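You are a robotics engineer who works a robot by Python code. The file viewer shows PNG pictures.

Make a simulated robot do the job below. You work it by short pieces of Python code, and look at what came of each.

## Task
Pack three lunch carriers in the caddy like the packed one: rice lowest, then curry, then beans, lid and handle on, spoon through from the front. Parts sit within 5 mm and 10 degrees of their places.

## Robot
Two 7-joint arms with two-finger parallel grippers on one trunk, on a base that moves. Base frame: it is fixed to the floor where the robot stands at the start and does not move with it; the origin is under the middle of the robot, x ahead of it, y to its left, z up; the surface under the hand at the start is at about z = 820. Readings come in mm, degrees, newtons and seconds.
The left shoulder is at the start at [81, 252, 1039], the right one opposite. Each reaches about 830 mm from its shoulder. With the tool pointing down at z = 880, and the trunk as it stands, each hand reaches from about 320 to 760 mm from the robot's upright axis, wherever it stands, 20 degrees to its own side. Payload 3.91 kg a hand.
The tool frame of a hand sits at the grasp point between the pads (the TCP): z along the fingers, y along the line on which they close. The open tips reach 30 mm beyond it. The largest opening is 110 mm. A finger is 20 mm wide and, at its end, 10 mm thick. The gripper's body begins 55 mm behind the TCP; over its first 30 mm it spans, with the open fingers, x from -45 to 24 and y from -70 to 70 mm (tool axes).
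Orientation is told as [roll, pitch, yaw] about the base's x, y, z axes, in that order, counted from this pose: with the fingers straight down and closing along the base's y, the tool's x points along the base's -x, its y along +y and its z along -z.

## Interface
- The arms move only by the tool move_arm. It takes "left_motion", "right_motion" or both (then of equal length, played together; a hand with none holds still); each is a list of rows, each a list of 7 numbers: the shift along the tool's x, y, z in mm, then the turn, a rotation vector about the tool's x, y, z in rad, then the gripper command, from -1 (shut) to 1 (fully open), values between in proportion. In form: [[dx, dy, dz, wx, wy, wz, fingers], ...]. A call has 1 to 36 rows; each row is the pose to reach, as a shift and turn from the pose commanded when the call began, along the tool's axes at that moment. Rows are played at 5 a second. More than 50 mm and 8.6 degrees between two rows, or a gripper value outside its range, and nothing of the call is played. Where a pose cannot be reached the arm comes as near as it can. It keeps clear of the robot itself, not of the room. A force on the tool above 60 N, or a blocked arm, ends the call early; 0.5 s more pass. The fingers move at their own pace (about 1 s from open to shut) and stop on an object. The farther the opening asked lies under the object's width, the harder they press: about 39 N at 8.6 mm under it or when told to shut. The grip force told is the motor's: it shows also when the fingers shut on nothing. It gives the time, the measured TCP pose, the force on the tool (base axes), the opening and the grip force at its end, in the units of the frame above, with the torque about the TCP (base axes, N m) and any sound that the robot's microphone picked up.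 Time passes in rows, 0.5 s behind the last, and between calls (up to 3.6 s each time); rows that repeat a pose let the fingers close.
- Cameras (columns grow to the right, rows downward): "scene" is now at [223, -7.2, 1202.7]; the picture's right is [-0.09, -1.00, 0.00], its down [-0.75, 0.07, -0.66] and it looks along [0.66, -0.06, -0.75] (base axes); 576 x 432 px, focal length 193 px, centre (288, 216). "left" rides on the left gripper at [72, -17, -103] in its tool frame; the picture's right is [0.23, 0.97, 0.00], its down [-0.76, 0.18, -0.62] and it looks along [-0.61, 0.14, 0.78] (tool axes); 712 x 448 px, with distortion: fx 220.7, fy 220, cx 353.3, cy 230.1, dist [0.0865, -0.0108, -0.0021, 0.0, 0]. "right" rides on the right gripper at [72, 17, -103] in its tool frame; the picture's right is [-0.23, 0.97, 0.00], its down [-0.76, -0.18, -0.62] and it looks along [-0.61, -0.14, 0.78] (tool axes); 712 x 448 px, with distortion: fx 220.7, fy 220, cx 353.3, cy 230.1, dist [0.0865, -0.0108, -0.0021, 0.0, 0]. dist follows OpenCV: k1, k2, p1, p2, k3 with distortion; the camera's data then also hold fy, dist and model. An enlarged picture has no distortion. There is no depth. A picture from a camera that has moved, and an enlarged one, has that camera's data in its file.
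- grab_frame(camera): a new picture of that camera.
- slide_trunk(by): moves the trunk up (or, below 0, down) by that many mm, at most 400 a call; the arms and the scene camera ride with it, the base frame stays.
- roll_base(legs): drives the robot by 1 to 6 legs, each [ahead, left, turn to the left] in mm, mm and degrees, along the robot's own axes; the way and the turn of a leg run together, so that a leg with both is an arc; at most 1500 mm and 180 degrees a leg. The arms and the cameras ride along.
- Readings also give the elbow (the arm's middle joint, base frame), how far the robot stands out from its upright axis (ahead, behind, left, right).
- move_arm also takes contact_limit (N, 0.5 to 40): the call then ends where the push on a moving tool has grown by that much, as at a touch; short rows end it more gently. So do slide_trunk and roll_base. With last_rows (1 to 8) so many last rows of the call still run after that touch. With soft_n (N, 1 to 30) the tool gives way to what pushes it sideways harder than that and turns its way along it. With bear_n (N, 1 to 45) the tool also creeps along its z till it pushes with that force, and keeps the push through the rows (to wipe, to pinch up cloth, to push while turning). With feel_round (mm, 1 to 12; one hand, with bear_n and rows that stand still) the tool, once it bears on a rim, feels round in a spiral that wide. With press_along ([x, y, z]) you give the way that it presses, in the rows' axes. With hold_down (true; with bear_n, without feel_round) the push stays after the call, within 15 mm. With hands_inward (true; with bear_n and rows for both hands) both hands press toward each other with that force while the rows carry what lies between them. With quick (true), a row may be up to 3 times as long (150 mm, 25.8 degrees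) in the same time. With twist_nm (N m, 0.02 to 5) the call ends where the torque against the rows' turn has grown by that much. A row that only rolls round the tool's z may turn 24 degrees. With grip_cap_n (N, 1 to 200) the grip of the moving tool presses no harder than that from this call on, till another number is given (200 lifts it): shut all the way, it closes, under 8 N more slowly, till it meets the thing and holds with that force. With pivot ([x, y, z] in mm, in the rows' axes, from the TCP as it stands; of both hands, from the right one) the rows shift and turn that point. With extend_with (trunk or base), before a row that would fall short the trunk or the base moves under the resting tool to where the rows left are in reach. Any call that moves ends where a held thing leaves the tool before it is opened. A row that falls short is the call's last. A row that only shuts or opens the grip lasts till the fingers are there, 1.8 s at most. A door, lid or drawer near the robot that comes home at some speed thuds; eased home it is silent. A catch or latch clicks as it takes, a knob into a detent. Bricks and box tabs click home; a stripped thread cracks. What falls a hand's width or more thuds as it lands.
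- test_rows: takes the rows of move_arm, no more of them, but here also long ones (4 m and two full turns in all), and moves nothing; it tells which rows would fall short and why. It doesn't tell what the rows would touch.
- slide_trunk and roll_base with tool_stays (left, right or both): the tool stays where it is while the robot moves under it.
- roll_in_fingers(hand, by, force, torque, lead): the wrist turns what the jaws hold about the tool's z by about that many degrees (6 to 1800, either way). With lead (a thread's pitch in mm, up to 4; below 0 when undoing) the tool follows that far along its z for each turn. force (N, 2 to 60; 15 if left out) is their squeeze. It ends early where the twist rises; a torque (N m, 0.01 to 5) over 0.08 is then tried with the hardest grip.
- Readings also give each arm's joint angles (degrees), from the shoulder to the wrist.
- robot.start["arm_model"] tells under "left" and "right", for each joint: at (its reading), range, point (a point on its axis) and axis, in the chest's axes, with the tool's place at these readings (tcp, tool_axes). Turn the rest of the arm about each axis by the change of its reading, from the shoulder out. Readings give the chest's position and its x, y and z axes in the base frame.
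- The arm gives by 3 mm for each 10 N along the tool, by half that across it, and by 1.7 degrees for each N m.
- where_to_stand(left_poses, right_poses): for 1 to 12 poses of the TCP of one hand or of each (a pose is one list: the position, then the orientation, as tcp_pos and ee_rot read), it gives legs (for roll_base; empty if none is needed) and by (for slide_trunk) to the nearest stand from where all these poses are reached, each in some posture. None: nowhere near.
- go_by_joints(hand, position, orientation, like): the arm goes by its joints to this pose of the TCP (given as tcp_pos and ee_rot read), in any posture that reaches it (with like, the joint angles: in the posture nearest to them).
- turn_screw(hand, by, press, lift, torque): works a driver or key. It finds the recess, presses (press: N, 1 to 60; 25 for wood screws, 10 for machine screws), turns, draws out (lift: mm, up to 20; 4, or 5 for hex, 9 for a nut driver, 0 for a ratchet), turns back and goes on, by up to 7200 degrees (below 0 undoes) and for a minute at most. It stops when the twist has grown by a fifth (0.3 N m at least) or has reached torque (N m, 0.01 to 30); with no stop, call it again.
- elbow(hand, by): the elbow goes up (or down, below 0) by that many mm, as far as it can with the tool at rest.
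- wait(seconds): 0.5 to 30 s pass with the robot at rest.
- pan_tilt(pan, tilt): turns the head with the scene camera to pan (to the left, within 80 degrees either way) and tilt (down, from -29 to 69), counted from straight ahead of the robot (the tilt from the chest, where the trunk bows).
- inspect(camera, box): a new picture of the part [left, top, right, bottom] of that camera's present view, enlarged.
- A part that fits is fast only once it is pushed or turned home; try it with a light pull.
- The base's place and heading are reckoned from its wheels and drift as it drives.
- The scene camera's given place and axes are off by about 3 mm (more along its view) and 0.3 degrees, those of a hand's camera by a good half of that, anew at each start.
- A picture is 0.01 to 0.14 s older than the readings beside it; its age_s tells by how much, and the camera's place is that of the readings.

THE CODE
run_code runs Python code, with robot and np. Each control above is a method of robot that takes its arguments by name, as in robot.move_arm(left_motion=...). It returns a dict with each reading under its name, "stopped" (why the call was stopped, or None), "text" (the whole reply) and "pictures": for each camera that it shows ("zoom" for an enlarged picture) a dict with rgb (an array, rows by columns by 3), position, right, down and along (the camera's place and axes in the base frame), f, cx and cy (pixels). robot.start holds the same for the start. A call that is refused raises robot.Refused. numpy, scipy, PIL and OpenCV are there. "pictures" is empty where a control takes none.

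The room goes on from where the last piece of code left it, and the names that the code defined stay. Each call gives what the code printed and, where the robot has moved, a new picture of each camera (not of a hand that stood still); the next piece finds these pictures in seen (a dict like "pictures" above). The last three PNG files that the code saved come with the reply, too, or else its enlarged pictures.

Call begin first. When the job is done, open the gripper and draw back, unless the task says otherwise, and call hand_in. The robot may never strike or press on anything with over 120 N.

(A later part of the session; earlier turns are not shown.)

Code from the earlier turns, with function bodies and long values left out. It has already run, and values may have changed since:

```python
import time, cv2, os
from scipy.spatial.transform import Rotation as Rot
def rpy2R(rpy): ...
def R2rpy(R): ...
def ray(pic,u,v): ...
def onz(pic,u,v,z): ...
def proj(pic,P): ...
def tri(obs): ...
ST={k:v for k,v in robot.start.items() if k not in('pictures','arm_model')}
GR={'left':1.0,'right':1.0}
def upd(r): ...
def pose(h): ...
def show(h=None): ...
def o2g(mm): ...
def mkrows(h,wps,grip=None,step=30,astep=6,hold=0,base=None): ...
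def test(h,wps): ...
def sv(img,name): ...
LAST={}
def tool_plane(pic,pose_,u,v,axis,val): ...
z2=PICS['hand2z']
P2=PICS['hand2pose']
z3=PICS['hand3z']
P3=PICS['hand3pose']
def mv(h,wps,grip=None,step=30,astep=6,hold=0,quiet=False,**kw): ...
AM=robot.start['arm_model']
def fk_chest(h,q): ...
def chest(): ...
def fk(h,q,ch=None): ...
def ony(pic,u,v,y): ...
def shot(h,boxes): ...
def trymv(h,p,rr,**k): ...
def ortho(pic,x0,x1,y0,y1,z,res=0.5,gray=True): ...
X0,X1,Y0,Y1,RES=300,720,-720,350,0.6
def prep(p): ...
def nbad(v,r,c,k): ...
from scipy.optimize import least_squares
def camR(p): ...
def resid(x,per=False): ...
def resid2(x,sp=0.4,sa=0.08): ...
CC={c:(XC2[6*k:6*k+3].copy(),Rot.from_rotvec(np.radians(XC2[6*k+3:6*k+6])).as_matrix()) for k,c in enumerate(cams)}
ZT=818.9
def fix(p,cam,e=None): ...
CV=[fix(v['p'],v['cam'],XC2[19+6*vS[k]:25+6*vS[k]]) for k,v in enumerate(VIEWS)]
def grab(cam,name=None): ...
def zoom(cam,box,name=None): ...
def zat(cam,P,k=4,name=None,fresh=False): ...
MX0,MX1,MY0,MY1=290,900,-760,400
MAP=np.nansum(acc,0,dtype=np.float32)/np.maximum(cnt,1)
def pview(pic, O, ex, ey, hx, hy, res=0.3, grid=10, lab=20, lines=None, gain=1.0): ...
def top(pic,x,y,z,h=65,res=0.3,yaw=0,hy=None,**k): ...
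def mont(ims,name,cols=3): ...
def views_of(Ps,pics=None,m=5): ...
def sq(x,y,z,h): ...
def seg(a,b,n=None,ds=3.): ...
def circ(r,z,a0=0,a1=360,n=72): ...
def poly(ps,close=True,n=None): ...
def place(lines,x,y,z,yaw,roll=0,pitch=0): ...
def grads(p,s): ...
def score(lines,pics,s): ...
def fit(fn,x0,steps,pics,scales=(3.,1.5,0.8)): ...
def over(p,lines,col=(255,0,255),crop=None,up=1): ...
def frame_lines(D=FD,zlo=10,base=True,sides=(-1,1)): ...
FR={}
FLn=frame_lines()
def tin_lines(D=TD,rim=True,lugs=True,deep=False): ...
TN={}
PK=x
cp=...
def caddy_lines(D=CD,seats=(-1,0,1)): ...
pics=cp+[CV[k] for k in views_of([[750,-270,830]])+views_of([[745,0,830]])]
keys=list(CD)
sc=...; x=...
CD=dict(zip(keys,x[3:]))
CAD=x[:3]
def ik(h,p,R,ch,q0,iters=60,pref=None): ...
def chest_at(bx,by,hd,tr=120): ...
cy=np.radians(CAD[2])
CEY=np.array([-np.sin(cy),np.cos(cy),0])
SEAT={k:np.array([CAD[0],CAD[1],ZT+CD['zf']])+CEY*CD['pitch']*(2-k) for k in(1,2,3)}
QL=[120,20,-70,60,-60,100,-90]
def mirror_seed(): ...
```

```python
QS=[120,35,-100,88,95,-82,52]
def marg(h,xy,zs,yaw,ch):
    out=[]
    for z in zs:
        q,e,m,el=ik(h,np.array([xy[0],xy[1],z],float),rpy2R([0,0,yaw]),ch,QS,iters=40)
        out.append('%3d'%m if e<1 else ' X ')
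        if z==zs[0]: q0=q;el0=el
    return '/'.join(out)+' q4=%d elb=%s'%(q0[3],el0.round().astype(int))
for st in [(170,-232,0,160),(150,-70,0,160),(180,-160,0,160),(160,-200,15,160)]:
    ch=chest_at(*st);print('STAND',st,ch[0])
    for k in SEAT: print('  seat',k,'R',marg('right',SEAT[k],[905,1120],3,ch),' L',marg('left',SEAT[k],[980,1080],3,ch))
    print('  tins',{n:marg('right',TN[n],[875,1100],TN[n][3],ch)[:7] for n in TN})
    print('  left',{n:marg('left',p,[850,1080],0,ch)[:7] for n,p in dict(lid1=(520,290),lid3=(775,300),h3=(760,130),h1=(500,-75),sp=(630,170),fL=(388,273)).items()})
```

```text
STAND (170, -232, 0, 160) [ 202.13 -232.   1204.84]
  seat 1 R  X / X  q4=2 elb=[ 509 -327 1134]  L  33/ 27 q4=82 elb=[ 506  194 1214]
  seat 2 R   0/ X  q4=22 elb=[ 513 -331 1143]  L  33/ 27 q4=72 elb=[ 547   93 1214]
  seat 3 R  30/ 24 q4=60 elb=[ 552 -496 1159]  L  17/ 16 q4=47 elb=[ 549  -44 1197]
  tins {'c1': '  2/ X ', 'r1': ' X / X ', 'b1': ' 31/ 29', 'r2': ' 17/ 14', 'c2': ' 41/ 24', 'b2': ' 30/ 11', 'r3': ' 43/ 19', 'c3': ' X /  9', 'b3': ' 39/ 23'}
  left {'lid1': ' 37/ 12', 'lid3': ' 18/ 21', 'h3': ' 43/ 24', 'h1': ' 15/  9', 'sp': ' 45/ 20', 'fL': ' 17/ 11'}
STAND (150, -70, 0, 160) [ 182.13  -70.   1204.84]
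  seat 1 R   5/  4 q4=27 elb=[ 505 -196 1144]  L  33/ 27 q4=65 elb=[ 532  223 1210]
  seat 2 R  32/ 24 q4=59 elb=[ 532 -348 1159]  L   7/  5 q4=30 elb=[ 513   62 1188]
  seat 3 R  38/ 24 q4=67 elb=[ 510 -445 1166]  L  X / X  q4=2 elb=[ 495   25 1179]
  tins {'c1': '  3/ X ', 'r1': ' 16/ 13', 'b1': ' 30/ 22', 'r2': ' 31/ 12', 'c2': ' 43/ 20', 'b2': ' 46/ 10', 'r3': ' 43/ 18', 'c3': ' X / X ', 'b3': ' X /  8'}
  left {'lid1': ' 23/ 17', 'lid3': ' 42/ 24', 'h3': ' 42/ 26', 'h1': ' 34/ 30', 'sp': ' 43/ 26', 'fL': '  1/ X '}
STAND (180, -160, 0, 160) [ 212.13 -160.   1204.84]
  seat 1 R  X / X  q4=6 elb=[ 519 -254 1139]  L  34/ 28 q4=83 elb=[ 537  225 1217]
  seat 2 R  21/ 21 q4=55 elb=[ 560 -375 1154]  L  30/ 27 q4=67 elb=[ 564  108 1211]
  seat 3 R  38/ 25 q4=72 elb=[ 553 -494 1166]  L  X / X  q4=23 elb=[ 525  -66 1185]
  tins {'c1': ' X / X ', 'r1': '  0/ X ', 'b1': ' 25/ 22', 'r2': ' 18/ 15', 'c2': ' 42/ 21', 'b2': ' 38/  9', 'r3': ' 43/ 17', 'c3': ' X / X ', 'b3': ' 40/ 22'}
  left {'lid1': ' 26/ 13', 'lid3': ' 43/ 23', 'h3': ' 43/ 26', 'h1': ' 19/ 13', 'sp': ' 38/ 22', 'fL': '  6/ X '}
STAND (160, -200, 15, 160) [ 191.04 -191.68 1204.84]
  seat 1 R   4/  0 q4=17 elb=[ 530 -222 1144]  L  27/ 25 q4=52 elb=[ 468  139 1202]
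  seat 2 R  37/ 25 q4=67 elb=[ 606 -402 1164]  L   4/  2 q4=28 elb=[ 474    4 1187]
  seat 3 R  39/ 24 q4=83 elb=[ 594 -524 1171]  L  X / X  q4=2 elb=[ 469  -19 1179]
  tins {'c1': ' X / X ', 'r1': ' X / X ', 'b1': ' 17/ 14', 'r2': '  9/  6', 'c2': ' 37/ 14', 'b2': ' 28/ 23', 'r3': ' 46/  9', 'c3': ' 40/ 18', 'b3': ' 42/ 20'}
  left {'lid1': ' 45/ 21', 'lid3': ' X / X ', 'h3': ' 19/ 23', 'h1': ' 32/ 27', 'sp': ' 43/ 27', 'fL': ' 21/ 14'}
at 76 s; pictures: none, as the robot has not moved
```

```python
WT=dict(R=np.eye(3),t=np.zeros(3))
def fix(p,cam,e=None):
    R=camR(p);q=dict(p);O=np.array(p['position'],float)+R@CC[cam][0];R=R@CC[cam][1]
    O=WT['R']@O+WT['t'];R=WT['R']@R
    q.update(position=O,right=R[:,0],down=R[:,1],along=R[:,2],cam=cam);return q
def pose(h): return WT['R']@np.array(ST[h+'_tcp_pos'],float)+WT['t'], WT['R']@rpy2R(ST[h+'_ee_rot'])
def chest(): return WT['R']@np.array(ST['chest position'],float)+WT['t'],WT['R']@np.array(ST['chest axes'],float).T
def show(h=None):
    for k in ([h] if h else ['left','right']):
        p,R=pose(k)
        print(k,'p',p.round(1),'r',R2rpy(R).round(1),'F',np.array(ST[k+'_ft_force']),'T',ST[k+'_ft_torque'],'op',ST[k+'_opening'],'gf',ST[k+'_grasp_force'],'elb',(WT['R']@ST[k+'_elbow']+WT['t']).round(),'q',np.round(ST[k+'_joint angles']).astype(int),('STOP:'+str(ST['stopped'])) if ST.get('stopped') else '')
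def extra_lines(r):
    return [l for l in r['text'].split('\n') if not any(l.startswith(s) for s in('t:','left_','right_','trunk travel','robot x','stands out','chest ','head pan','left joints allow','right joints allow'))]
def gbj(h,p,rpy,like):
    P=WT['R'].T@(np.array(p,float)-WT['t']);R=WT['R'].T@rpy2R(rpy)
    r=upd(robot.go_by_joints(hand=h,position=P.tolist(),orientation=R2rpy(R).tolist(),like=[float(x) for x in like]));show(h);print(extra_lines(r));return r
def texmatch(p,sr=24,hw=20,stride=30,thr=0.55):
    H,W=p['rgb'].shape[:2]
    o,ok=ortho(p,MX0,MX1,MY0,MY1,ZT,RES)
    lo=cv2.GaussianBlur(o,(0,0),5);hp=((cv2.GaussianBlur(o,(0,0),1.0)-lo)/(lo+20)).astype(np.float32)
    bad=cv2.dilate(((~ok)|(np.abs(hp)>0.10)).astype(np.uint8),np.ones((9,9),np.uint8));I=cv2.integral(bad);out=[]
    Mp=MAP.astype(np.float32)
    for r in range(hw+sr+1,hp.shape[0]-hw-sr-1,stride):
        for c in range(hw+sr+1,hp.shape[1]-hw-sr-1,stride):
            if I[r+hw,c+hw]-I[r-hw,c+hw]-I[r+hw,c-hw]+I[r-hw,c-hw]>0: continue
            res=cv2.matchTemplate(Mp[r-hw-sr:r+hw+sr,c-hw-sr:c+hw+sr],hp[r-hw:r+hw,c-hw:c+hw],cv2.TM_CCOEFF_NORMED)
            _,mx,_,(j,i)=cv2.minMaxLoc(res)
            if mx<thr or i in(0,2*sr) or j in(0,2*sr): continue
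            r2=res.copy();r2[max(0,i-4):i+5,max(0,j-4):j+5]=-1
            if r2.max()>mx-0.2: continue
            di=0.5*(res[i-1,j]-res[i+1,j])/(res[i-1,j]-2*mx+res[i+1,j]);dj=0.5*(res[i,j-1]-res[i,j+1])/(res[i,j-1]-2*mx+res[i,j+1])
            Pa=np.array([MX1-(r-0.5)*RES,MY1-(c-0.5)*RES]);out.append([*Pa,*(Pa-np.array([i+di-sr,j+dj-sr])*RES)])
    return np.array(out).reshape(-1,4)
def rigid2(m):
    w=np.ones(len(m));d=m[:,2:]-m[:,:2];w=(np.linalg.norm(d-np.median(d,0),axis=1)<8)*1.
    for it in range(6):
        a=(m[:,:2]*w[:,None]).sum(0)/w.sum();b=(m[:,2:]*w[:,None]).sum(0)/w.sum();A=m[:,:2]-a;B=m[:,2:]-b
        th=np.arctan2((w*(A[:,0]*B[:,1]-A[:,1]*B[:,0])).sum(),(w*(A*B).sum(1)).sum());R=np.array([[np.cos(th),-np.sin(th)],[np.sin(th),np.cos(th)]])
        e=np.linalg.norm(A@R.T-B,axis=1);w=1/(1+(e/0.5)**2)
    R3=np.eye(3);R3[:2,:2]=R;return R3,np.append(b-R@a,0),np.degrees(th),np.median(e),b-a
def reloc(spots=((640,-260),(620,60),(480,-130),(660,-430),(480,-290)),sr=30):
    full=grab('scene');ms=[]
    for s in spots:
        u,v=proj(full,[s[0],s[1],ZT])[0]
        if 50<u<526 and 40<v<392: ms.append(texmatch(zoom('scene',[u-50,v-37.5,u+50,v+37.5]),sr=sr))
    m=np.concatenate(ms)
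    if len(m)<8: print('reloc: too few matches',[len(a) for a in ms]);return False
    R,t,th,e,d=rigid2(m);WT['R']=R@WT['R'];WT['t']=R@WT['t']+t;LAST.clear()
    b=ST['robot x, y, heading']
    print('reloc n',[len(a) for a in ms],'shift',d,'rot %.2f res %.2f'%(th,e),'base',(WT['R']@[b[0],b[1],0]+WT['t'])[:2],round(b[2]+np.degrees(np.arctan2(WT['R'][1,0],WT['R'][0,0])),2));return True
mv('left',[([480,230,1190],[0,0,0])])
r=upd(robot.slide_trunk(by=40));print(ST['chest position'],ST['chest axes'],ST['trunk travel left (down, up)'],extra_lines(r))
upd(robot.pan_tilt(pan=-10,tilt=55))
t0=time.time();reloc();print(time.time()-t0)
for h,p in(('right',[480,-300,1190]),('left',[480,250,1190])):
    q,e,m,el=ik(h,np.array(p,float),rpy2R([0,0,0]),chest(),QS);print(q,e,m,el)
    gbj(h,p,[0,0,0],q)
```

```text
left p [ 479.7  227.  1190.6] r [0.1 0.  0.1] F [ 0.   0.2 -0.4] T [-0.02, 0.02, 0.03] op 110.0 gf 0.1 elb [ 283.  451. 1297.] q [ -33  138   84   95  -65  103 -125] 
[23.6, 0.5, 1211.0] [[0.9453, 0.0, -0.3262], [0.0, 1.0, 0.0], [0.3262, 0.0, 0.9453]] [-460.0, 54.0] []
reloc n [19, 5, 39, 16, 34] shift [ 0.23 -0.26] rot 0.00 res 0.08 base [-2.38 -0.09] -0.3
9.527467012405396
[ 142.71   50.33 -106.47   95.84  111.95  -97.87   43.94] 3.203929051438694e-13 17.1319407038867 [ 242.68 -490.   1326.89]
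right p [ 479.3 -300.2 1189.8] r [0.1 0.  0.3] F [-0.5 -0.3  1.1] T [-0.03, 0.03, 0.03] op 109.8 gf 0.1 elb [ 246. -494. 1314.] q [ 137   51 -100   96  109 -100   45] 
[]
[ 141.     44.77 -105.44   96.45  113.39  -95.55   49.7 ] 2.414166379519153e-13 19.446232405375824 [ 262.07  464.51 1338.44]
Traceback (most recent call last):
  File "code37", line 58, in <module>
    gbj(h,p,[0,0,0],q)
    ~~~^^^^^^^^^^^^^^^
  File "code37", line 17, in gbj
    r=upd(robot.go_by_joints(hand=h,position=P.tolist(),orientation=R2rpy(R).tolist(),like=[float(x) for x in like]));show(h);print(extra_lines(r));return r
          ~~~~~~~~~~~~~~~~~~^^^^^^^^^^^^^^^^^^^^^^^^^^^^^^^^^^^^^^^^^^^^^^^^^^^^^^^^^^^^^^^^^^^^^^^^^^^^^^^^^^^^^^^^
Refused: it found no way there; nothing moved
at 86 s; pictures: scene, right, left, 240_zoom.png, 241_zoom.png, 242_zoom.png
```

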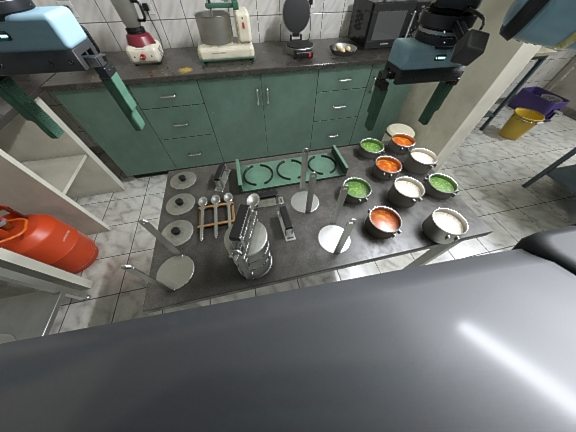

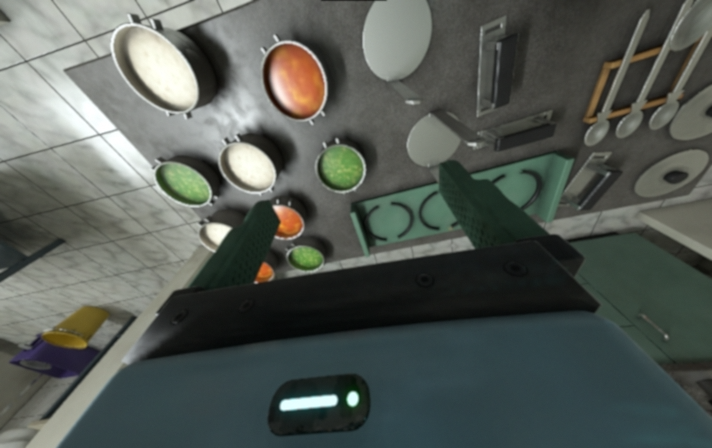

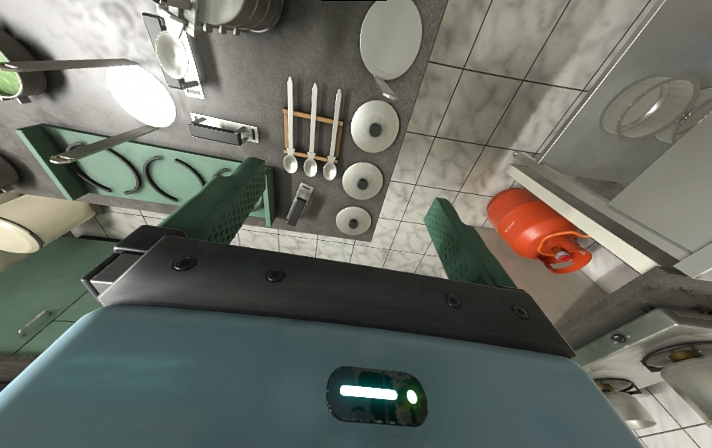

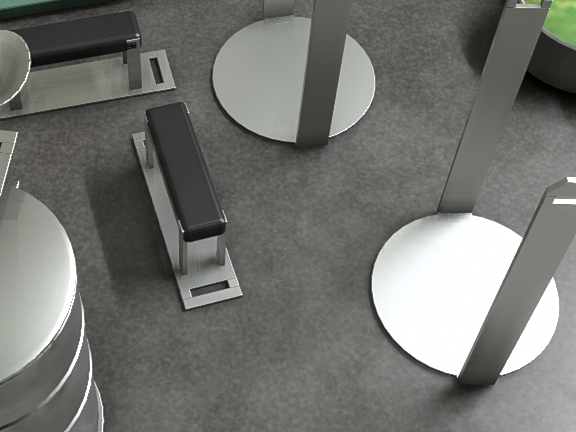

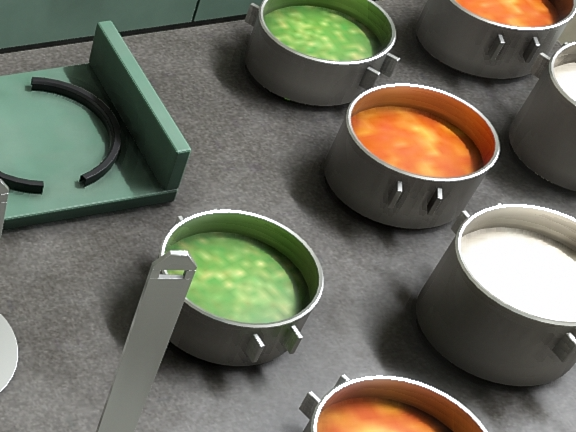

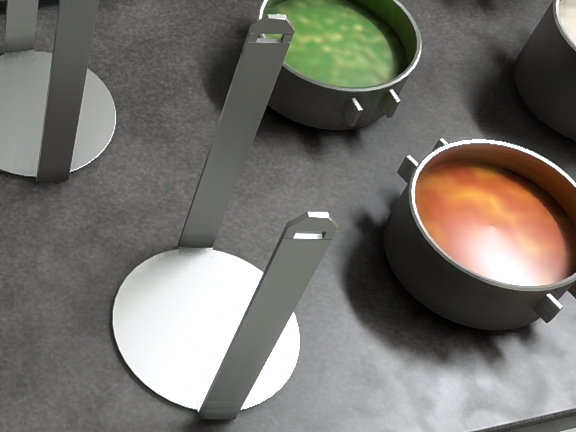

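```python
QSL=[120,35,-100,88,-85,82,-128]
p=[480,280,1200]
q,e,m,el=ik('left',np.array(p,float),rpy2R([0,0,0]),chest(),QSL);print(q,e,m,el)
try: gbj('left',p,[0,0,0],q)
except robot.Refused as ex_: print(ex_)
```

```text
[ 142.56   47.78 -106.18   95.22  -66.81   97.63 -134.25] 7.140167976051279e-14 17.36751120759284 [ 248.98  477.76 1337.54]
left p [ 479.2  281.8 1200.1] r [-0.2 -0.3  0.1] F [-0.8  0.2  0.5] T [0.0, -0.01, -0.01] op 110.0 gf 0.1 elb [ 255.  480. 1322.] q [ 132   49  -96   95  -72  101 -133] 
[]
at 92 s; pictures: scene, left
```

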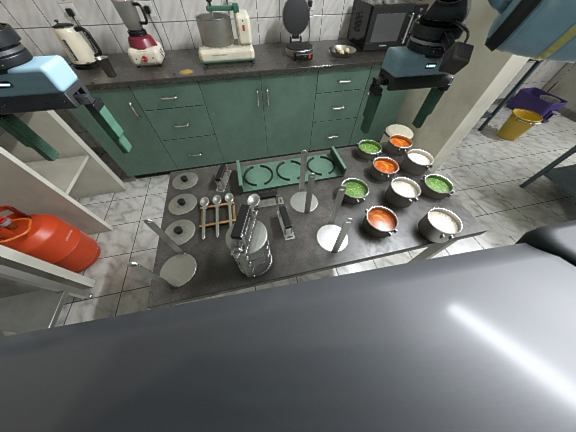

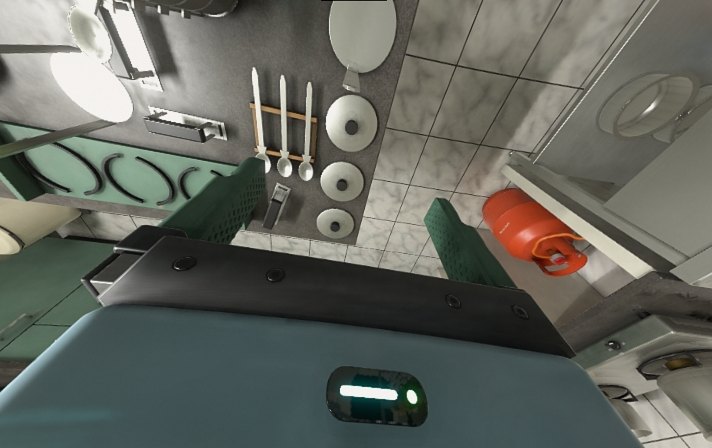

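```python
def settle(h,p,rpy,n=2,tol=0.4,atol=0.15,**k):
    R=rpy2R(rpy) if np.array(rpy).shape==(3,) else rpy
    for i in range(n):
        P,Rm=pose(h)
        if np.linalg.norm(P-p)<tol and np.degrees(np.linalg.norm(Rot.from_matrix(Rm.T@R).as_rotvec()))<atol: break
        if np.linalg.norm(P-p)>8: print('settle: too far');break
        mv(h,[(p,R)],hold=1,quiet=True,**k)
    show(h)
def go(h,wps,**k):
    r=mv(h,wps,quiet=True,**k)
    if r['stopped'] or r['short']: raise RuntimeError('move not completed')
    settle(h,np.array(wps[-1][0],float),wps[-1][1])
    return r
def dirv(yaw): return np.array([np.cos(np.radians(yaw)),np.sin(np.radians(yaw)),0])
f=FR['L'];G=np.array([f[0],f[1],995])-53.8*dirv(f[2]);ya=f[2]+90
print(G,test('left',[(G+[0,0,80],[0,0,ya]),(G,[0,0,ya]),(G+[0,0,100],[0,0,ya])]))
f=FR['R'];G2=np.array([f[0],f[1],995])-53.8*dirv(f[2])
for yb in(f[2]+90,f[2]-90): print(G2,yb,test('right',[(G2+[0,0,80],[0,0,yb]),(G2,[0,0,yb]),(G2+[0,0,100],[0,0,yb])]))
go('left',[(G+[0,0,70],[0,0,ya])],grip=o2g(34))
grab('left')
a=zat('left',[FR['L'][0],FR['L'][1],930],1.6)
x,sc=fit(lambda v:place(FLn,v[0],v[1],ZT,v[2]),FR['L'],[1,1,1],[a],(3,1.5,0.8));print(x,FR['L'])
sv(over(a,place(FLn,x[0],x[1],ZT,x[2])),'a.png')
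```

```text
[334.8 276.4 995. ] every row is in reach
[ 360.94 -206.53  995.  ] 78.30234626967058 every row is in reach
[ 360.94 -206.53  995.  ] -101.69765373032942 right hand would fall short: row 3 (row 3: joint 3, 7 at its end (1 is at the shoulder); short by 11.0 mm and 0.0 degrees; another posture of the arm reaches the last pose; with extend_with the robot looks for a place from which the rows are in reach)
left p [ 335.6  277.3 1065.3] r [-0.2  0.3 86. ] F [ 0.  -0.2 -0.2] T [-0.03, -0.01, 0.02] op 33.8 gf 0.1 elb [ 183.  545. 1270.] q [ 129   67 -107  135  -82   86  -28] 
[387.59 274.48  -1.92] [388.48 272.77  -3.87]
at 97 s; pictures: scene, left, a.png
```

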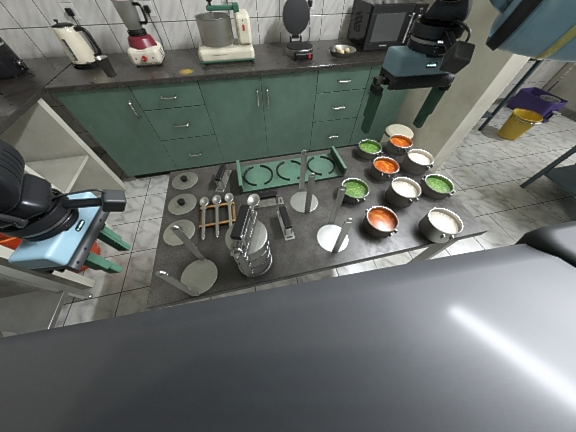

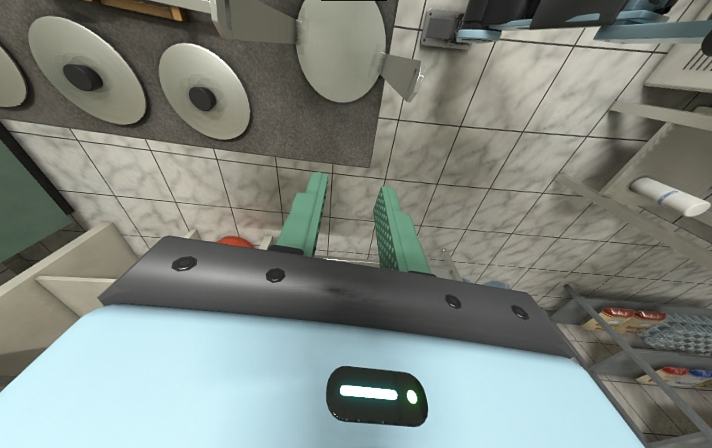

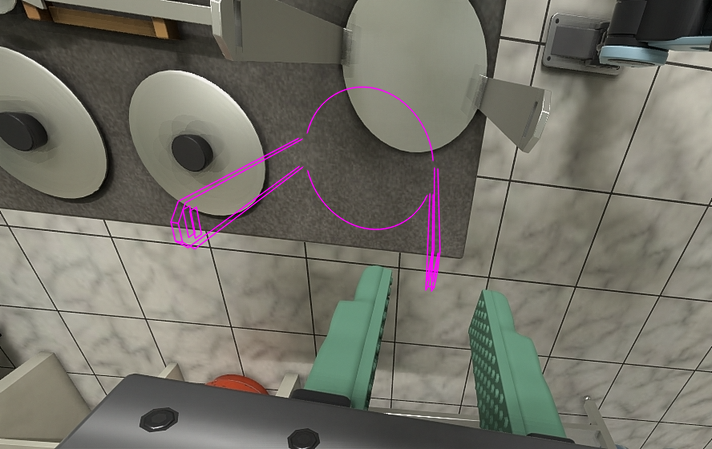

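```python
print(ST['text'][:400])
c=onz(a,415,64,ZT+3);print(c)
grab('scene');b=zat('scene',[c[0],c[1],900],3.5)
def find_frame(c,pics,z=None,yaws=np.arange(-45,45,1.5),rad=8):
    z=ZT if z is None else z
    best=max([(score(place(FLn[:2],c[0]+dx,c[1]+dy,z,0),pics,2.),c[0]+dx,c[1]+dy) for dx in np.arange(-rad,rad+1,2.) for dy in np.arange(-rad,rad+1,2.)])
    b2=max([(score(place(FLn,best[1],best[2],z,aa),pics,2.),aa) for aa in yaws])
    return fit(lambda v:place(FLn,v[0],v[1],z,v[2]),[best[1],best[2],b2[1]],[1,1,1],pics,(2,1.2,0.8))
x,sc=find_frame(c,[a,b]);print(x,sc,'moved by',x-FR['L']);FR['L']=x
mont([over(p,place(FLn,x[0],x[1],ZT,x[2])) for p in(a,b)],'a.png')
def all_lines():
    L=[]
    for n,f in list(FR.items())+[('pk',PK)]: L+=place(FLn,f[0],f[1],f[3] if len(f)>3 else ZT,f[2])
    for n,t in TN.items(): L+=place(tin_lines()[:1],*t)
    return L+place(caddy_lines(CD),CAD[0],CAD[1],ZT,CAD[2])
p1=zoom('scene',[130,130,330,310]);p2=zoom('scene',[280,110,480,270])
mont([over(p,all_lines()) for p in(p1,p2)],'b.png')
```

```text
t: 97.0
left_tcp_pos: [335.4, 277.6, 1065.3]
left_ee_rot: [-0.2, 0.3, 86.0]
left_ft_force: [0.0, -0.2, -0.2]
left_ft_torque: [-0.03, -0.01, 0.02]
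left_opening: 33.8
left_grasp_force: 0.1
left_joint angles: [129.1, 67.0, -107.4, 134.8, -81.5, 86.0, -27.7]
left_elbow: [182.8, 545.3, 1270.2]
right_tcp_pos: [479.1, -301.1, 1189.9]
right_ee_rot: [0.2, 0.0, 0.2]
right_ft_force: [0.8, 0.6, 0.6]
right_ft_
[359.19 203.42 821.9 ]
[358.76 207.64  -5.75] 1.006877742575148 moved by [-29.72 -65.13  -1.88]
at 97 s; pictures: a.png, b.png
```

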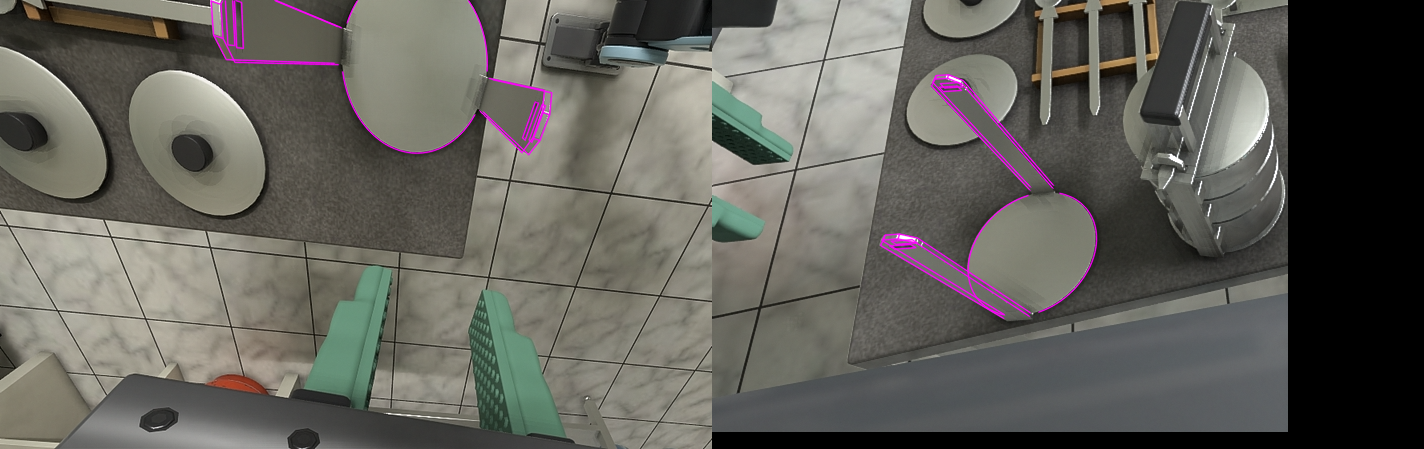

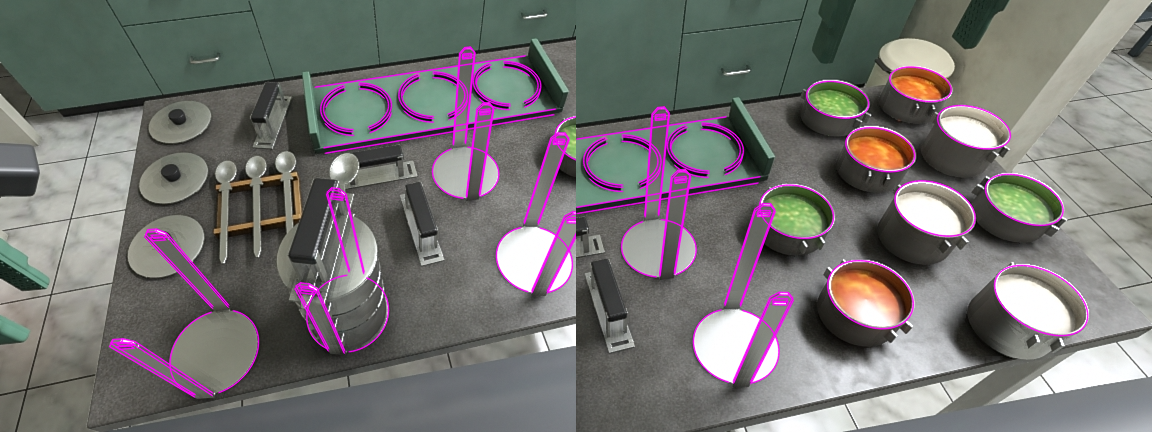

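```python
def look_frame(n,h,extra=()):
    f=FR[n];z=f[3] if len(f)>3 else ZT
    grab(h);a=zat(h,[f[0],f[1],z+110],1.6)
    x,sc=fit(lambda v:place(FLn,v[0],v[1],z,v[2]),f[:3],[1,1,1],[a]+list(extra),(3,1.5,0.8))
    print(n,x,'d',x-f[:3],'score %.2f'%sc);return x,sc,a
f=FR['L'];G=np.array([f[0],f[1],995])+53.8*dirv(f[2]);ya=f[2]+90
go('left',[(pose('left')[0]+[0,0,25],[0,0,86]),(G+[0,0,95],[0,0,ya]),(G+[0,0,65],[0,0,ya])])
grab('scene');b=zat('scene',[f[0],f[1],900],3.5)
x,sc,a=look_frame('L','left')
mont([over(p,place(FLn,x[0],x[1],ZT,x[2])) for p in(a,b)],'a.png')
```

```text
left p [ 410.8  202.9 1060.1] r [ 0.2  0.2 84.2] F [ 0.2 -0.1 -0.7] T [-0.01, 0.01, 0.02] op 33.8 gf 0.1 elb [ 273.  474. 1297.] q [ 126   47 -108  118  -80   81  -27] 
L [358.68 207.56  -6.04] d [-0.08 -0.09 -0.29] score 1.15
at 100 s; pictures: scene, left, a.png
```

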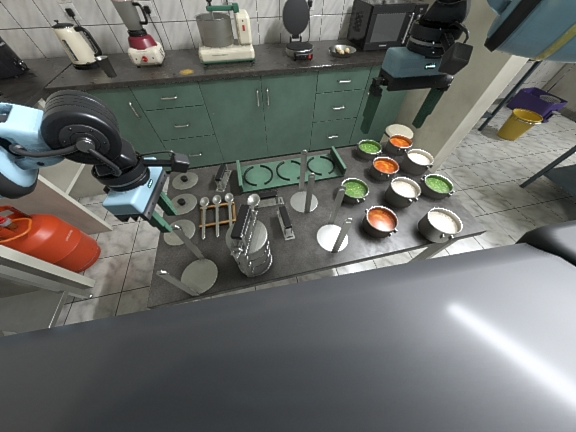

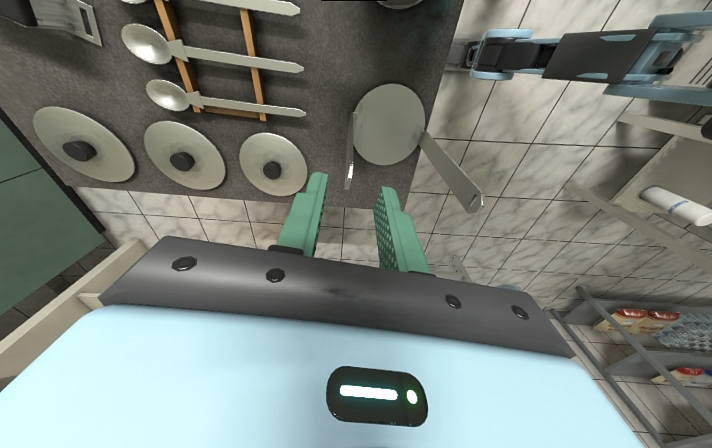

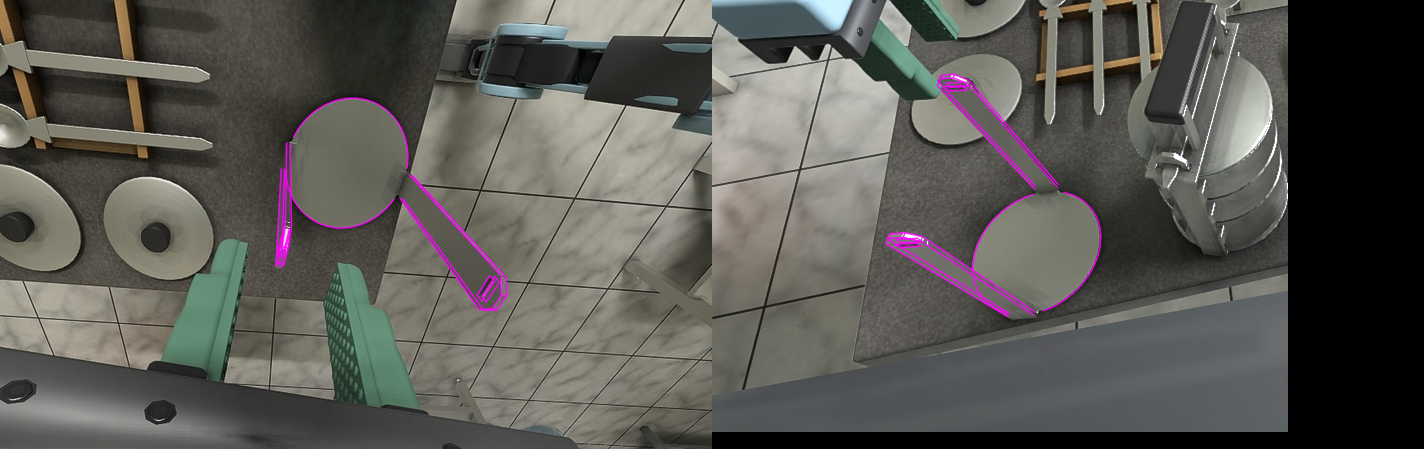

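```python
def settle(h,p,rpy,n=3,tol=0.35,atol=0.15,verbose=False,**k):
    R=rpy2R(rpy) if np.array(rpy).shape==(3,) else rpy
    for i in range(n+1):
        P,Rm=pose(h);ea=np.degrees(Rot.from_matrix(Rm@R.T).as_rotvec())
        if verbose: print('  err',P-p,ea)
        if i==n or (np.linalg.norm(P-p)<tol and np.linalg.norm(ea)<atol): break
        if np.linalg.norm(P-p)>8: print('settle: too far');break
        r=mv(h,[(p,R)],hold=1,quiet=True,**k)
        if r['stopped']: break
    show(h)
FR['L']=x;f=x;G=np.array([f[0],f[1],995])+53.8*dirv(f[2]);ya=f[2]+90
r=mv('left',[(G,[0,0,ya])],step=10,contact_limit=4)
settle('left',G,[0,0,ya],n=4,verbose=True)
```

```text
left p [411.6 200.5 994.2] r [ 0.2  0.2 84.2] F [ 0.1  0.3 -1. ] T [-0.01, 0.02, 0.01] op 33.8 gf 0.0 elb [ 283.  471. 1259.] q [ 118   46 -111  118  -88   75  -25] 
  err [-0.57 -1.37 -0.8 ] [-0.18  0.22  0.24]
  err [-2.07  0.73  0.6 ] [ 0.27 -0.33 -0.16]
  err [ 0.03  0.53 -1.1 ] [-0.19  0.12 -0.06]
  err [1.03 0.13 1.  ] [-0.19  0.12 -0.16]
  err [-0.37 -0.77 -0.5 ] [ 0.4  -0.04  0.44]
left p [411.8 201.1 994.5] r [ 0.  -0.4 84.4] F [ 0.7  0.3 -0.1] T [-0.01, 0.03, -0.03] op 33.8 gf 0.0 elb [ 283.  470. 1262.] q [ 118   46 -111  118  -88   76  -25]
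at 105 s; pictures: scene, left
```

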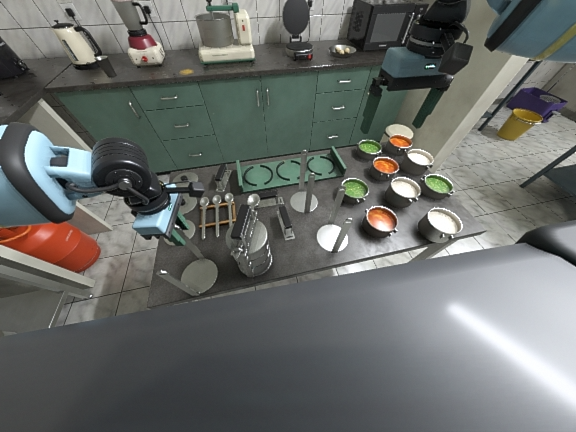

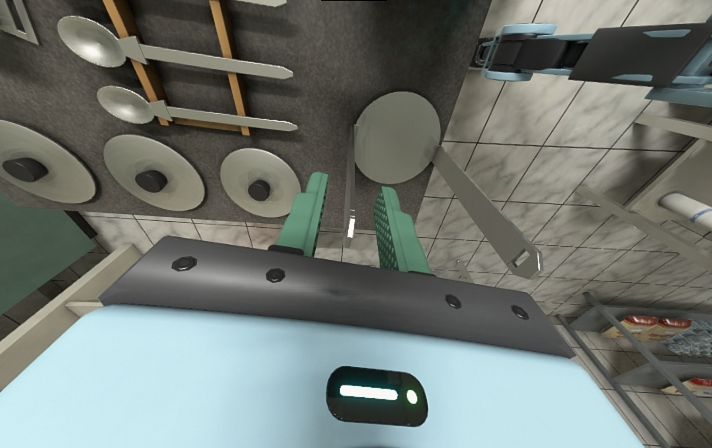

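```python
def texpose(ps,sp=1.0,sa=0.25,sr=10):
    ms=[(p,texmatch(p,sr=sr,stride=24,hw=16)) for p in ps];O=ps[0]['position'];m=np.concatenate([a for _,a in ms])
    if len(m)<6: return np.zeros(6),len(m),9
    D=np.c_[m[:,:2],np.full(len(m),ZT)]-O
    def f(e):
        d=D@Rot.from_rotvec(np.radians(e[3:])).as_matrix().T;o=O+e[:3];h=o+d*((ZT-o[2])/d[:,2])[:,None]
        r=(h[:,:2]-m[:,2:]).ravel()/0.15;r=r/(1+r*r)**0.25
        return np.concatenate([r,e[:3]/sp,e[3:]/sa])
    s=least_squares(f,np.r_[np.median(m[:,2:]-m[:,:2],0),0,0,0,0]);return s.x,len(m),np.median(np.abs(s.fun[:-6]))*0.15
def true_pose(h,ps):
    e,n,res=texpose(ps);p,R=pose(h);O=ps[0]['position'];dR=Rot.from_rotvec(np.radians(e[3:])).as_matrix()
    return O+e[:3]+dR@(p-O),dR@R,n,res
def probe():
    ps=[zoom('left',b) for b in([60,30,340,206],[250,20,490,171])]
    return true_pose('left',ps)
log=[]
P,R,n,res=probe();pm,Rm=pose('left');print('start n',n,res,'true-read',P-pm,np.degrees(Rot.from_matrix(R@Rm.T).as_rotvec()))
for d in [(0,0,0),(0,0,0),(1,0,0),(1,0,0),(-1,0,0),(-1,0,0),(0,1,0),(0,-1,0),(0,0,-2),(0,0,2)]:
    upd(robot.move_arm(left_motion=[[*d,0,0,0,GR['left']]]*3))
    P2_,R2_,n,res=probe();pm2,Rm2=pose('left')
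    print(d,'true',R.T@(P2_-P),np.degrees(Rot.from_matrix(R.T@R2_).as_rotvec()),'read',Rm.T@(pm2-pm),np.degrees(Rot.from_matrix(Rm.T@Rm2).as_rotvec()),'t-r',P2_-pm2,n)
    P,R,pm,Rm=P2_,R2_,pm2,Rm2
```

```text
start n 49 0.025671985578063352 true-read [-0.72 -0.24  0.87] [-0.03  0.1  -0.08]
(0, 0, 0) true [-0.16 -0.16  0.1 ] [ 0.01  0.02 -0.  ] read [-0.01 -0.1   0.1 ] [0. 0. 0.] t-r [-0.65 -0.1   0.87] 48
(0, 0, 0) true [ 0.05 -0.01 -0.11] [-0.   -0.01  0.  ] read [-0.  -0.  -0.1] [0. 0. 0.] t-r [-0.65 -0.15  0.89] 49
(1, 0, 0) true [-0.81 -0.42  0.15] [-0.03 -0.05 -0.04] read [-0.26 -0.48 -1.9 ] [0. 0. 0.] t-r [-0.65  0.42 -1.16] 47
(1, 0, 0) true [0.07 0.39 0.5 ] [ 0.06 -0.12  0.05] read [0.57 0.55 1.5 ] [0. 0. 0.] t-r [-0.44  0.89 -0.16] 41
(-1, 0, 0) true [-0.3   0.33 -1.74] [ 0.05 -0.03 -0.01] read [-0.13  0.82 -1.4 ] [0. 0. 0.] t-r [0.06 1.01 0.18] 43
(-1, 0, 0) true [-0.87 -0.43  1.8 ] [ 0.03  0.16 -0.03] read [-1.76  0.37  1.71] [0. 0. 0.] t-r [0.77 0.05 0.09] 45
(0, 1, 0) true [ 1.49  0.11 -1.97] [-0.09  0.    0.06] read [ 1.88 -0.09 -2.41] [0. 0. 0.] t-r [ 0.62  0.47 -0.35] 48
(0, -1, 0) true [0.11 0.07 0.01] [ 0.   -0.01  0.  ] read [0. 0. 0.] [0. 0. 0.] t-r [ 0.54  0.36 -0.35] 47
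(0, 0, -2) true [-0.02 -0.32 -0.19] [ 0.02 -0.1   0.  ] read [ 0.93 -1.7  -0.71] [0. 0. 0.] t-r [-0.74  1.45 -0.86] 46
(0, 0, 2) true [-0.29  1.3   2.6 ] [ 0.03 -0.12 -0.08] read [0.07 1.5  3.4 ] [0. 0. 0.] t-r [-0.51  1.8  -0.06] 43
at 112 s; pictures: scene, 303_zoom.png, 305_zoom.png, 306_zoom.png
```

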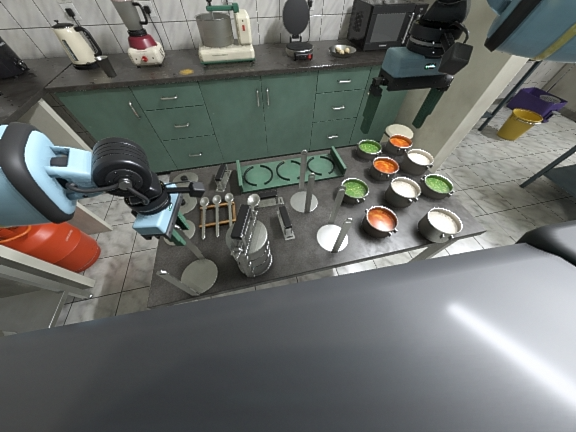

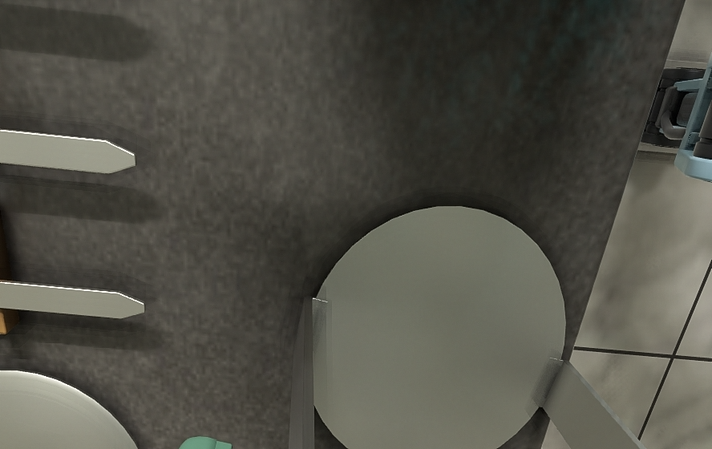

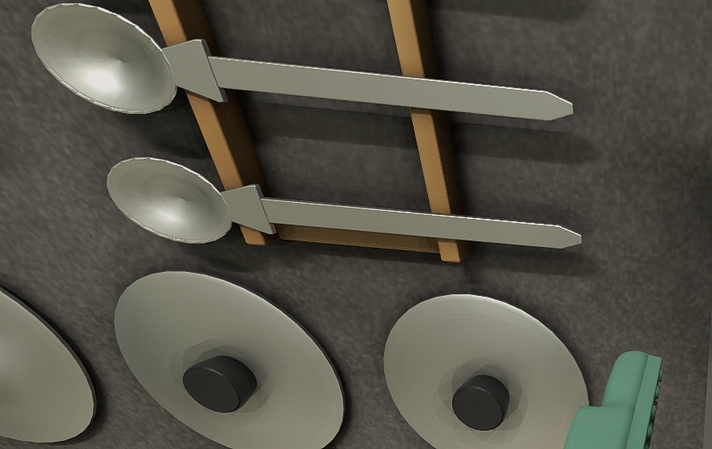

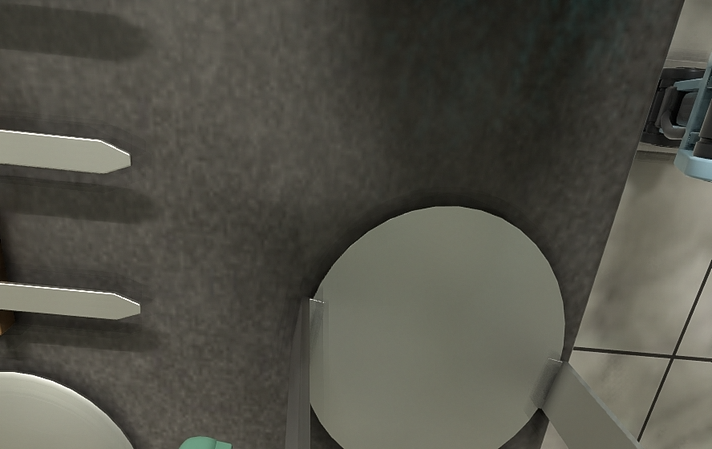

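```python
P,R,n,res=probe();pm,Rm=pose('left')
def tst(rows,label,**k):
    global P,R,pm,Rm
    upd(robot.move_arm(left_motion=[[*map(float,d),0,0,0,GR['left']] for d in rows],**k))
    P2_,R2_,n,res=probe();pm2,Rm2=pose('left')
    print(label,'true',R.T@(P2_-P),np.degrees(Rot.from_matrix(R.T@R2_).as_rotvec()),'read',Rm.T@(pm2-pm),'t-r',P2_-pm2)
    P,R,pm,Rm=P2_,R2_,pm2,Rm2
for i in range(4): tst([(0,0.45,0)]*2,'y+.45')
for i in range(2): tst([(0,-0.9,0)]*2,'y-.9')
tst([(0,0,-0.4*k) for k in range(1,16)],'z-6 by .4')
tst([(0,0,0.4*k) for k in range(1,16)],'z+6 by .4')
tst([(0,0,-0.8*k) for k in range(1,11)],'z-8 by .8')
tst([(0,0,0.8*k) for k in range(1,11)],'z+8 by .8')
sv(np.zeros((8,8,3)),'a.png')
```

```text
y+.45 true [ 1.94  0.8  -0.38] [-0.01  0.37 -0.02] read [-0.62  0.86 -0.5 ] t-r [-0.72 -0.82 -0.16]
y+.45 true [-2.53 -1.03 -0.62] [ 0.03 -0.27 -0.04] read [-0.84 -0.32 -1.09] t-r [ 0.15  0.8  -0.63]
y+.45 true [0.67 0.39 2.12] [-0.02  0.13 -0.05] read [-0.27  0.13  2.9 ] t-r [-0.2  -0.12  0.14]
y+.45 true [ 0.09  1.24 -0.28] [-0.03  0.08  0.12] read [ 0.19  0.99 -1.  ] t-r [-0.45  0.01 -0.58]
y-.9 true [-1.39 -1.18 -0.83] [ 0.05 -0.06 -0.04] read [-0.81 -1.03 -0.39] t-r [-0.23  0.58 -0.15]
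y-.9 true [-0.45 -1.55 -1.07] [-0.08 -0.03  0.03] read [-0.39 -1.77 -1.5 ] t-r [-0.44  0.67 -0.57]
z-6 by .4 true [ 0.78  0.47 -7.22] [ 0.11 -0.06 -0.01] read [ 0.3   0.47 -6.5 ] t-r [-0.48  0.19  0.15]
z+6 by .4 true [ 1.53 -1.04  7.99] [-0.08 -0.01  0.03] read [ 2.2  -0.71  7.78] t-r [-0.08  0.83 -0.06]
z-8 by .8 true [ -0.67   0.9  -10.11] [ 0.08 -0.03 -0.05] read [-1.04  0.3  -9.39] t-r [-0.7   0.5   0.66]
z+8 by .8 true [0.51 1.2  7.56] [-0.06  0.09  0.02] read [0.45 0.97 7.  ] t-r [-0.94  0.48  0.09]
at 126 s; pictures: scene, a.png
```

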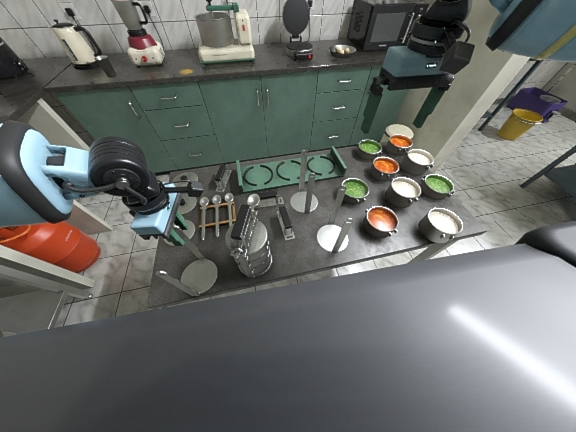

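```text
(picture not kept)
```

```python
CMD={}
def cmd_reset(h=None):
    for k in([h] if h else['left','right']): CMD[k]=[np.array(ST[k+'_tcp_pos'],float),rpy2R(ST[k+'_ee_rot']),1]
def cpose(h): return WT['R']@CMD[h][0]+WT['t'],WT['R']@CMD[h][1]
def mv(h,wps,grip=None,step=30,astep=6,hold=0,quiet=False,rows=None,**kw):
    if grip is not None: GR[h]=grip
    if rows is None: rows=mkrows(h,wps,None,step,astep,hold,base=cpose(h))
    if len(rows)>36: raise ValueError('too many rows %d'%len(rows))
    r=upd(robot.move_arm(**{h+'_motion':rows},**kw));LAST.clear()
    ex=extra_lines(r);r['short']=any('out of reach' in l for l in ex);r['extra']=ex
    p,R,n=CMD[h];l=np.array(rows[-1]);p=p+R@l[:3];R=R@Rot.from_rotvec(l[3:6]).as_matrix()
    pm=np.array(ST[h+'_tcp_pos'],float);Rm=rpy2R(ST[h+'_ee_rot'])
    if r['stopped'] or r['short'] or np.linalg.norm(pm-p)>5 or 'bear_n' in kw or 'soft_n' in kw:
        if not(r['stopped'] or r['short'] or 'bear_n' in kw or 'soft_n' in kw): print('  (off by',pm-p,')')
        cmd_reset(h)
    elif np.abs(l[:6]).max()>1e-6:
        n=min(n+1,6);p=p+(pm-p)/n;R=Rot.from_rotvec(Rot.from_matrix(Rm@R.T).as_rotvec()/n).as_matrix()@R;CMD[h]=[p,R,n]
    if not quiet or r['stopped'] or ex: show(h)
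    if ex: print('  !!',ex)
    return r
def go(h,wps,**k):
    r=mv(h,wps,**k)
    if r['stopped'] or r['short']: raise RuntimeError('move not completed')
    return r
def grip(h,g,n=6,**k):
    GR[h]=g;return mv(h,None,rows=[[0.,0,0,0,0,0,float(g)]]*n,**k)
def rel(h,d,**k):
    p,R=cpose(h);return mv(h,[(p+np.array(d,float),R)],**k)
cmd_reset()
go('left',[(G+[0,0,4],[0,0,ya])],quiet=True);go('left',[(G+[0,0,2],[0,0,ya])],quiet=True);go('left',[(G,[0,0,ya])])
x,sc,a=look_frame('L','left')
if sc>0.7 and np.abs(x-FR['L']).max()<2.5:
    grip('left',o2g(12),n=3,quiet=True);grip('left',-1)
    rel('left',[0,0,20],step=5,hold=3)
    grab('left');a=zat('left',[x[0],x[1],900],1.7)
```

```text
left p [413.3 201.9 994.1] r [ 0.1  0.2 83.8] F [ 0.2 -0.1 -0.8] T [-0.04, -0.02, 0.02] op 33.8 gf 0.0 elb [ 282.  472. 1260.] q [ 119   46 -111  118  -88   75  -26] 
L [357.99 209.32  -5.49] d [-0.69  1.76  0.55] score 1.02
left p [413.3 202.  994.1] r [ 0.1  0.2 83.8] F [ 0.   0.8 -0.1] T [-0.02, 0.01, 0.03] op 2.9 gf 38.9 elb [ 282.  472. 1260.] q [ 119   46 -111  118  -88   75  -26] 
left p [ 413.6  203.9 1014.2] r [ 0.   0.2 83.8] F [-0.5 -0.5 -0.9] T [0.0, -0.08, 0.01] op 2.9 gf 39.2 elb [ 277.  473. 1268.] q [ 120   46 -110  118  -86   77  -27]
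at 132 s; pictures: scene, left, 345_zoom.png, 350_zoom.png
```

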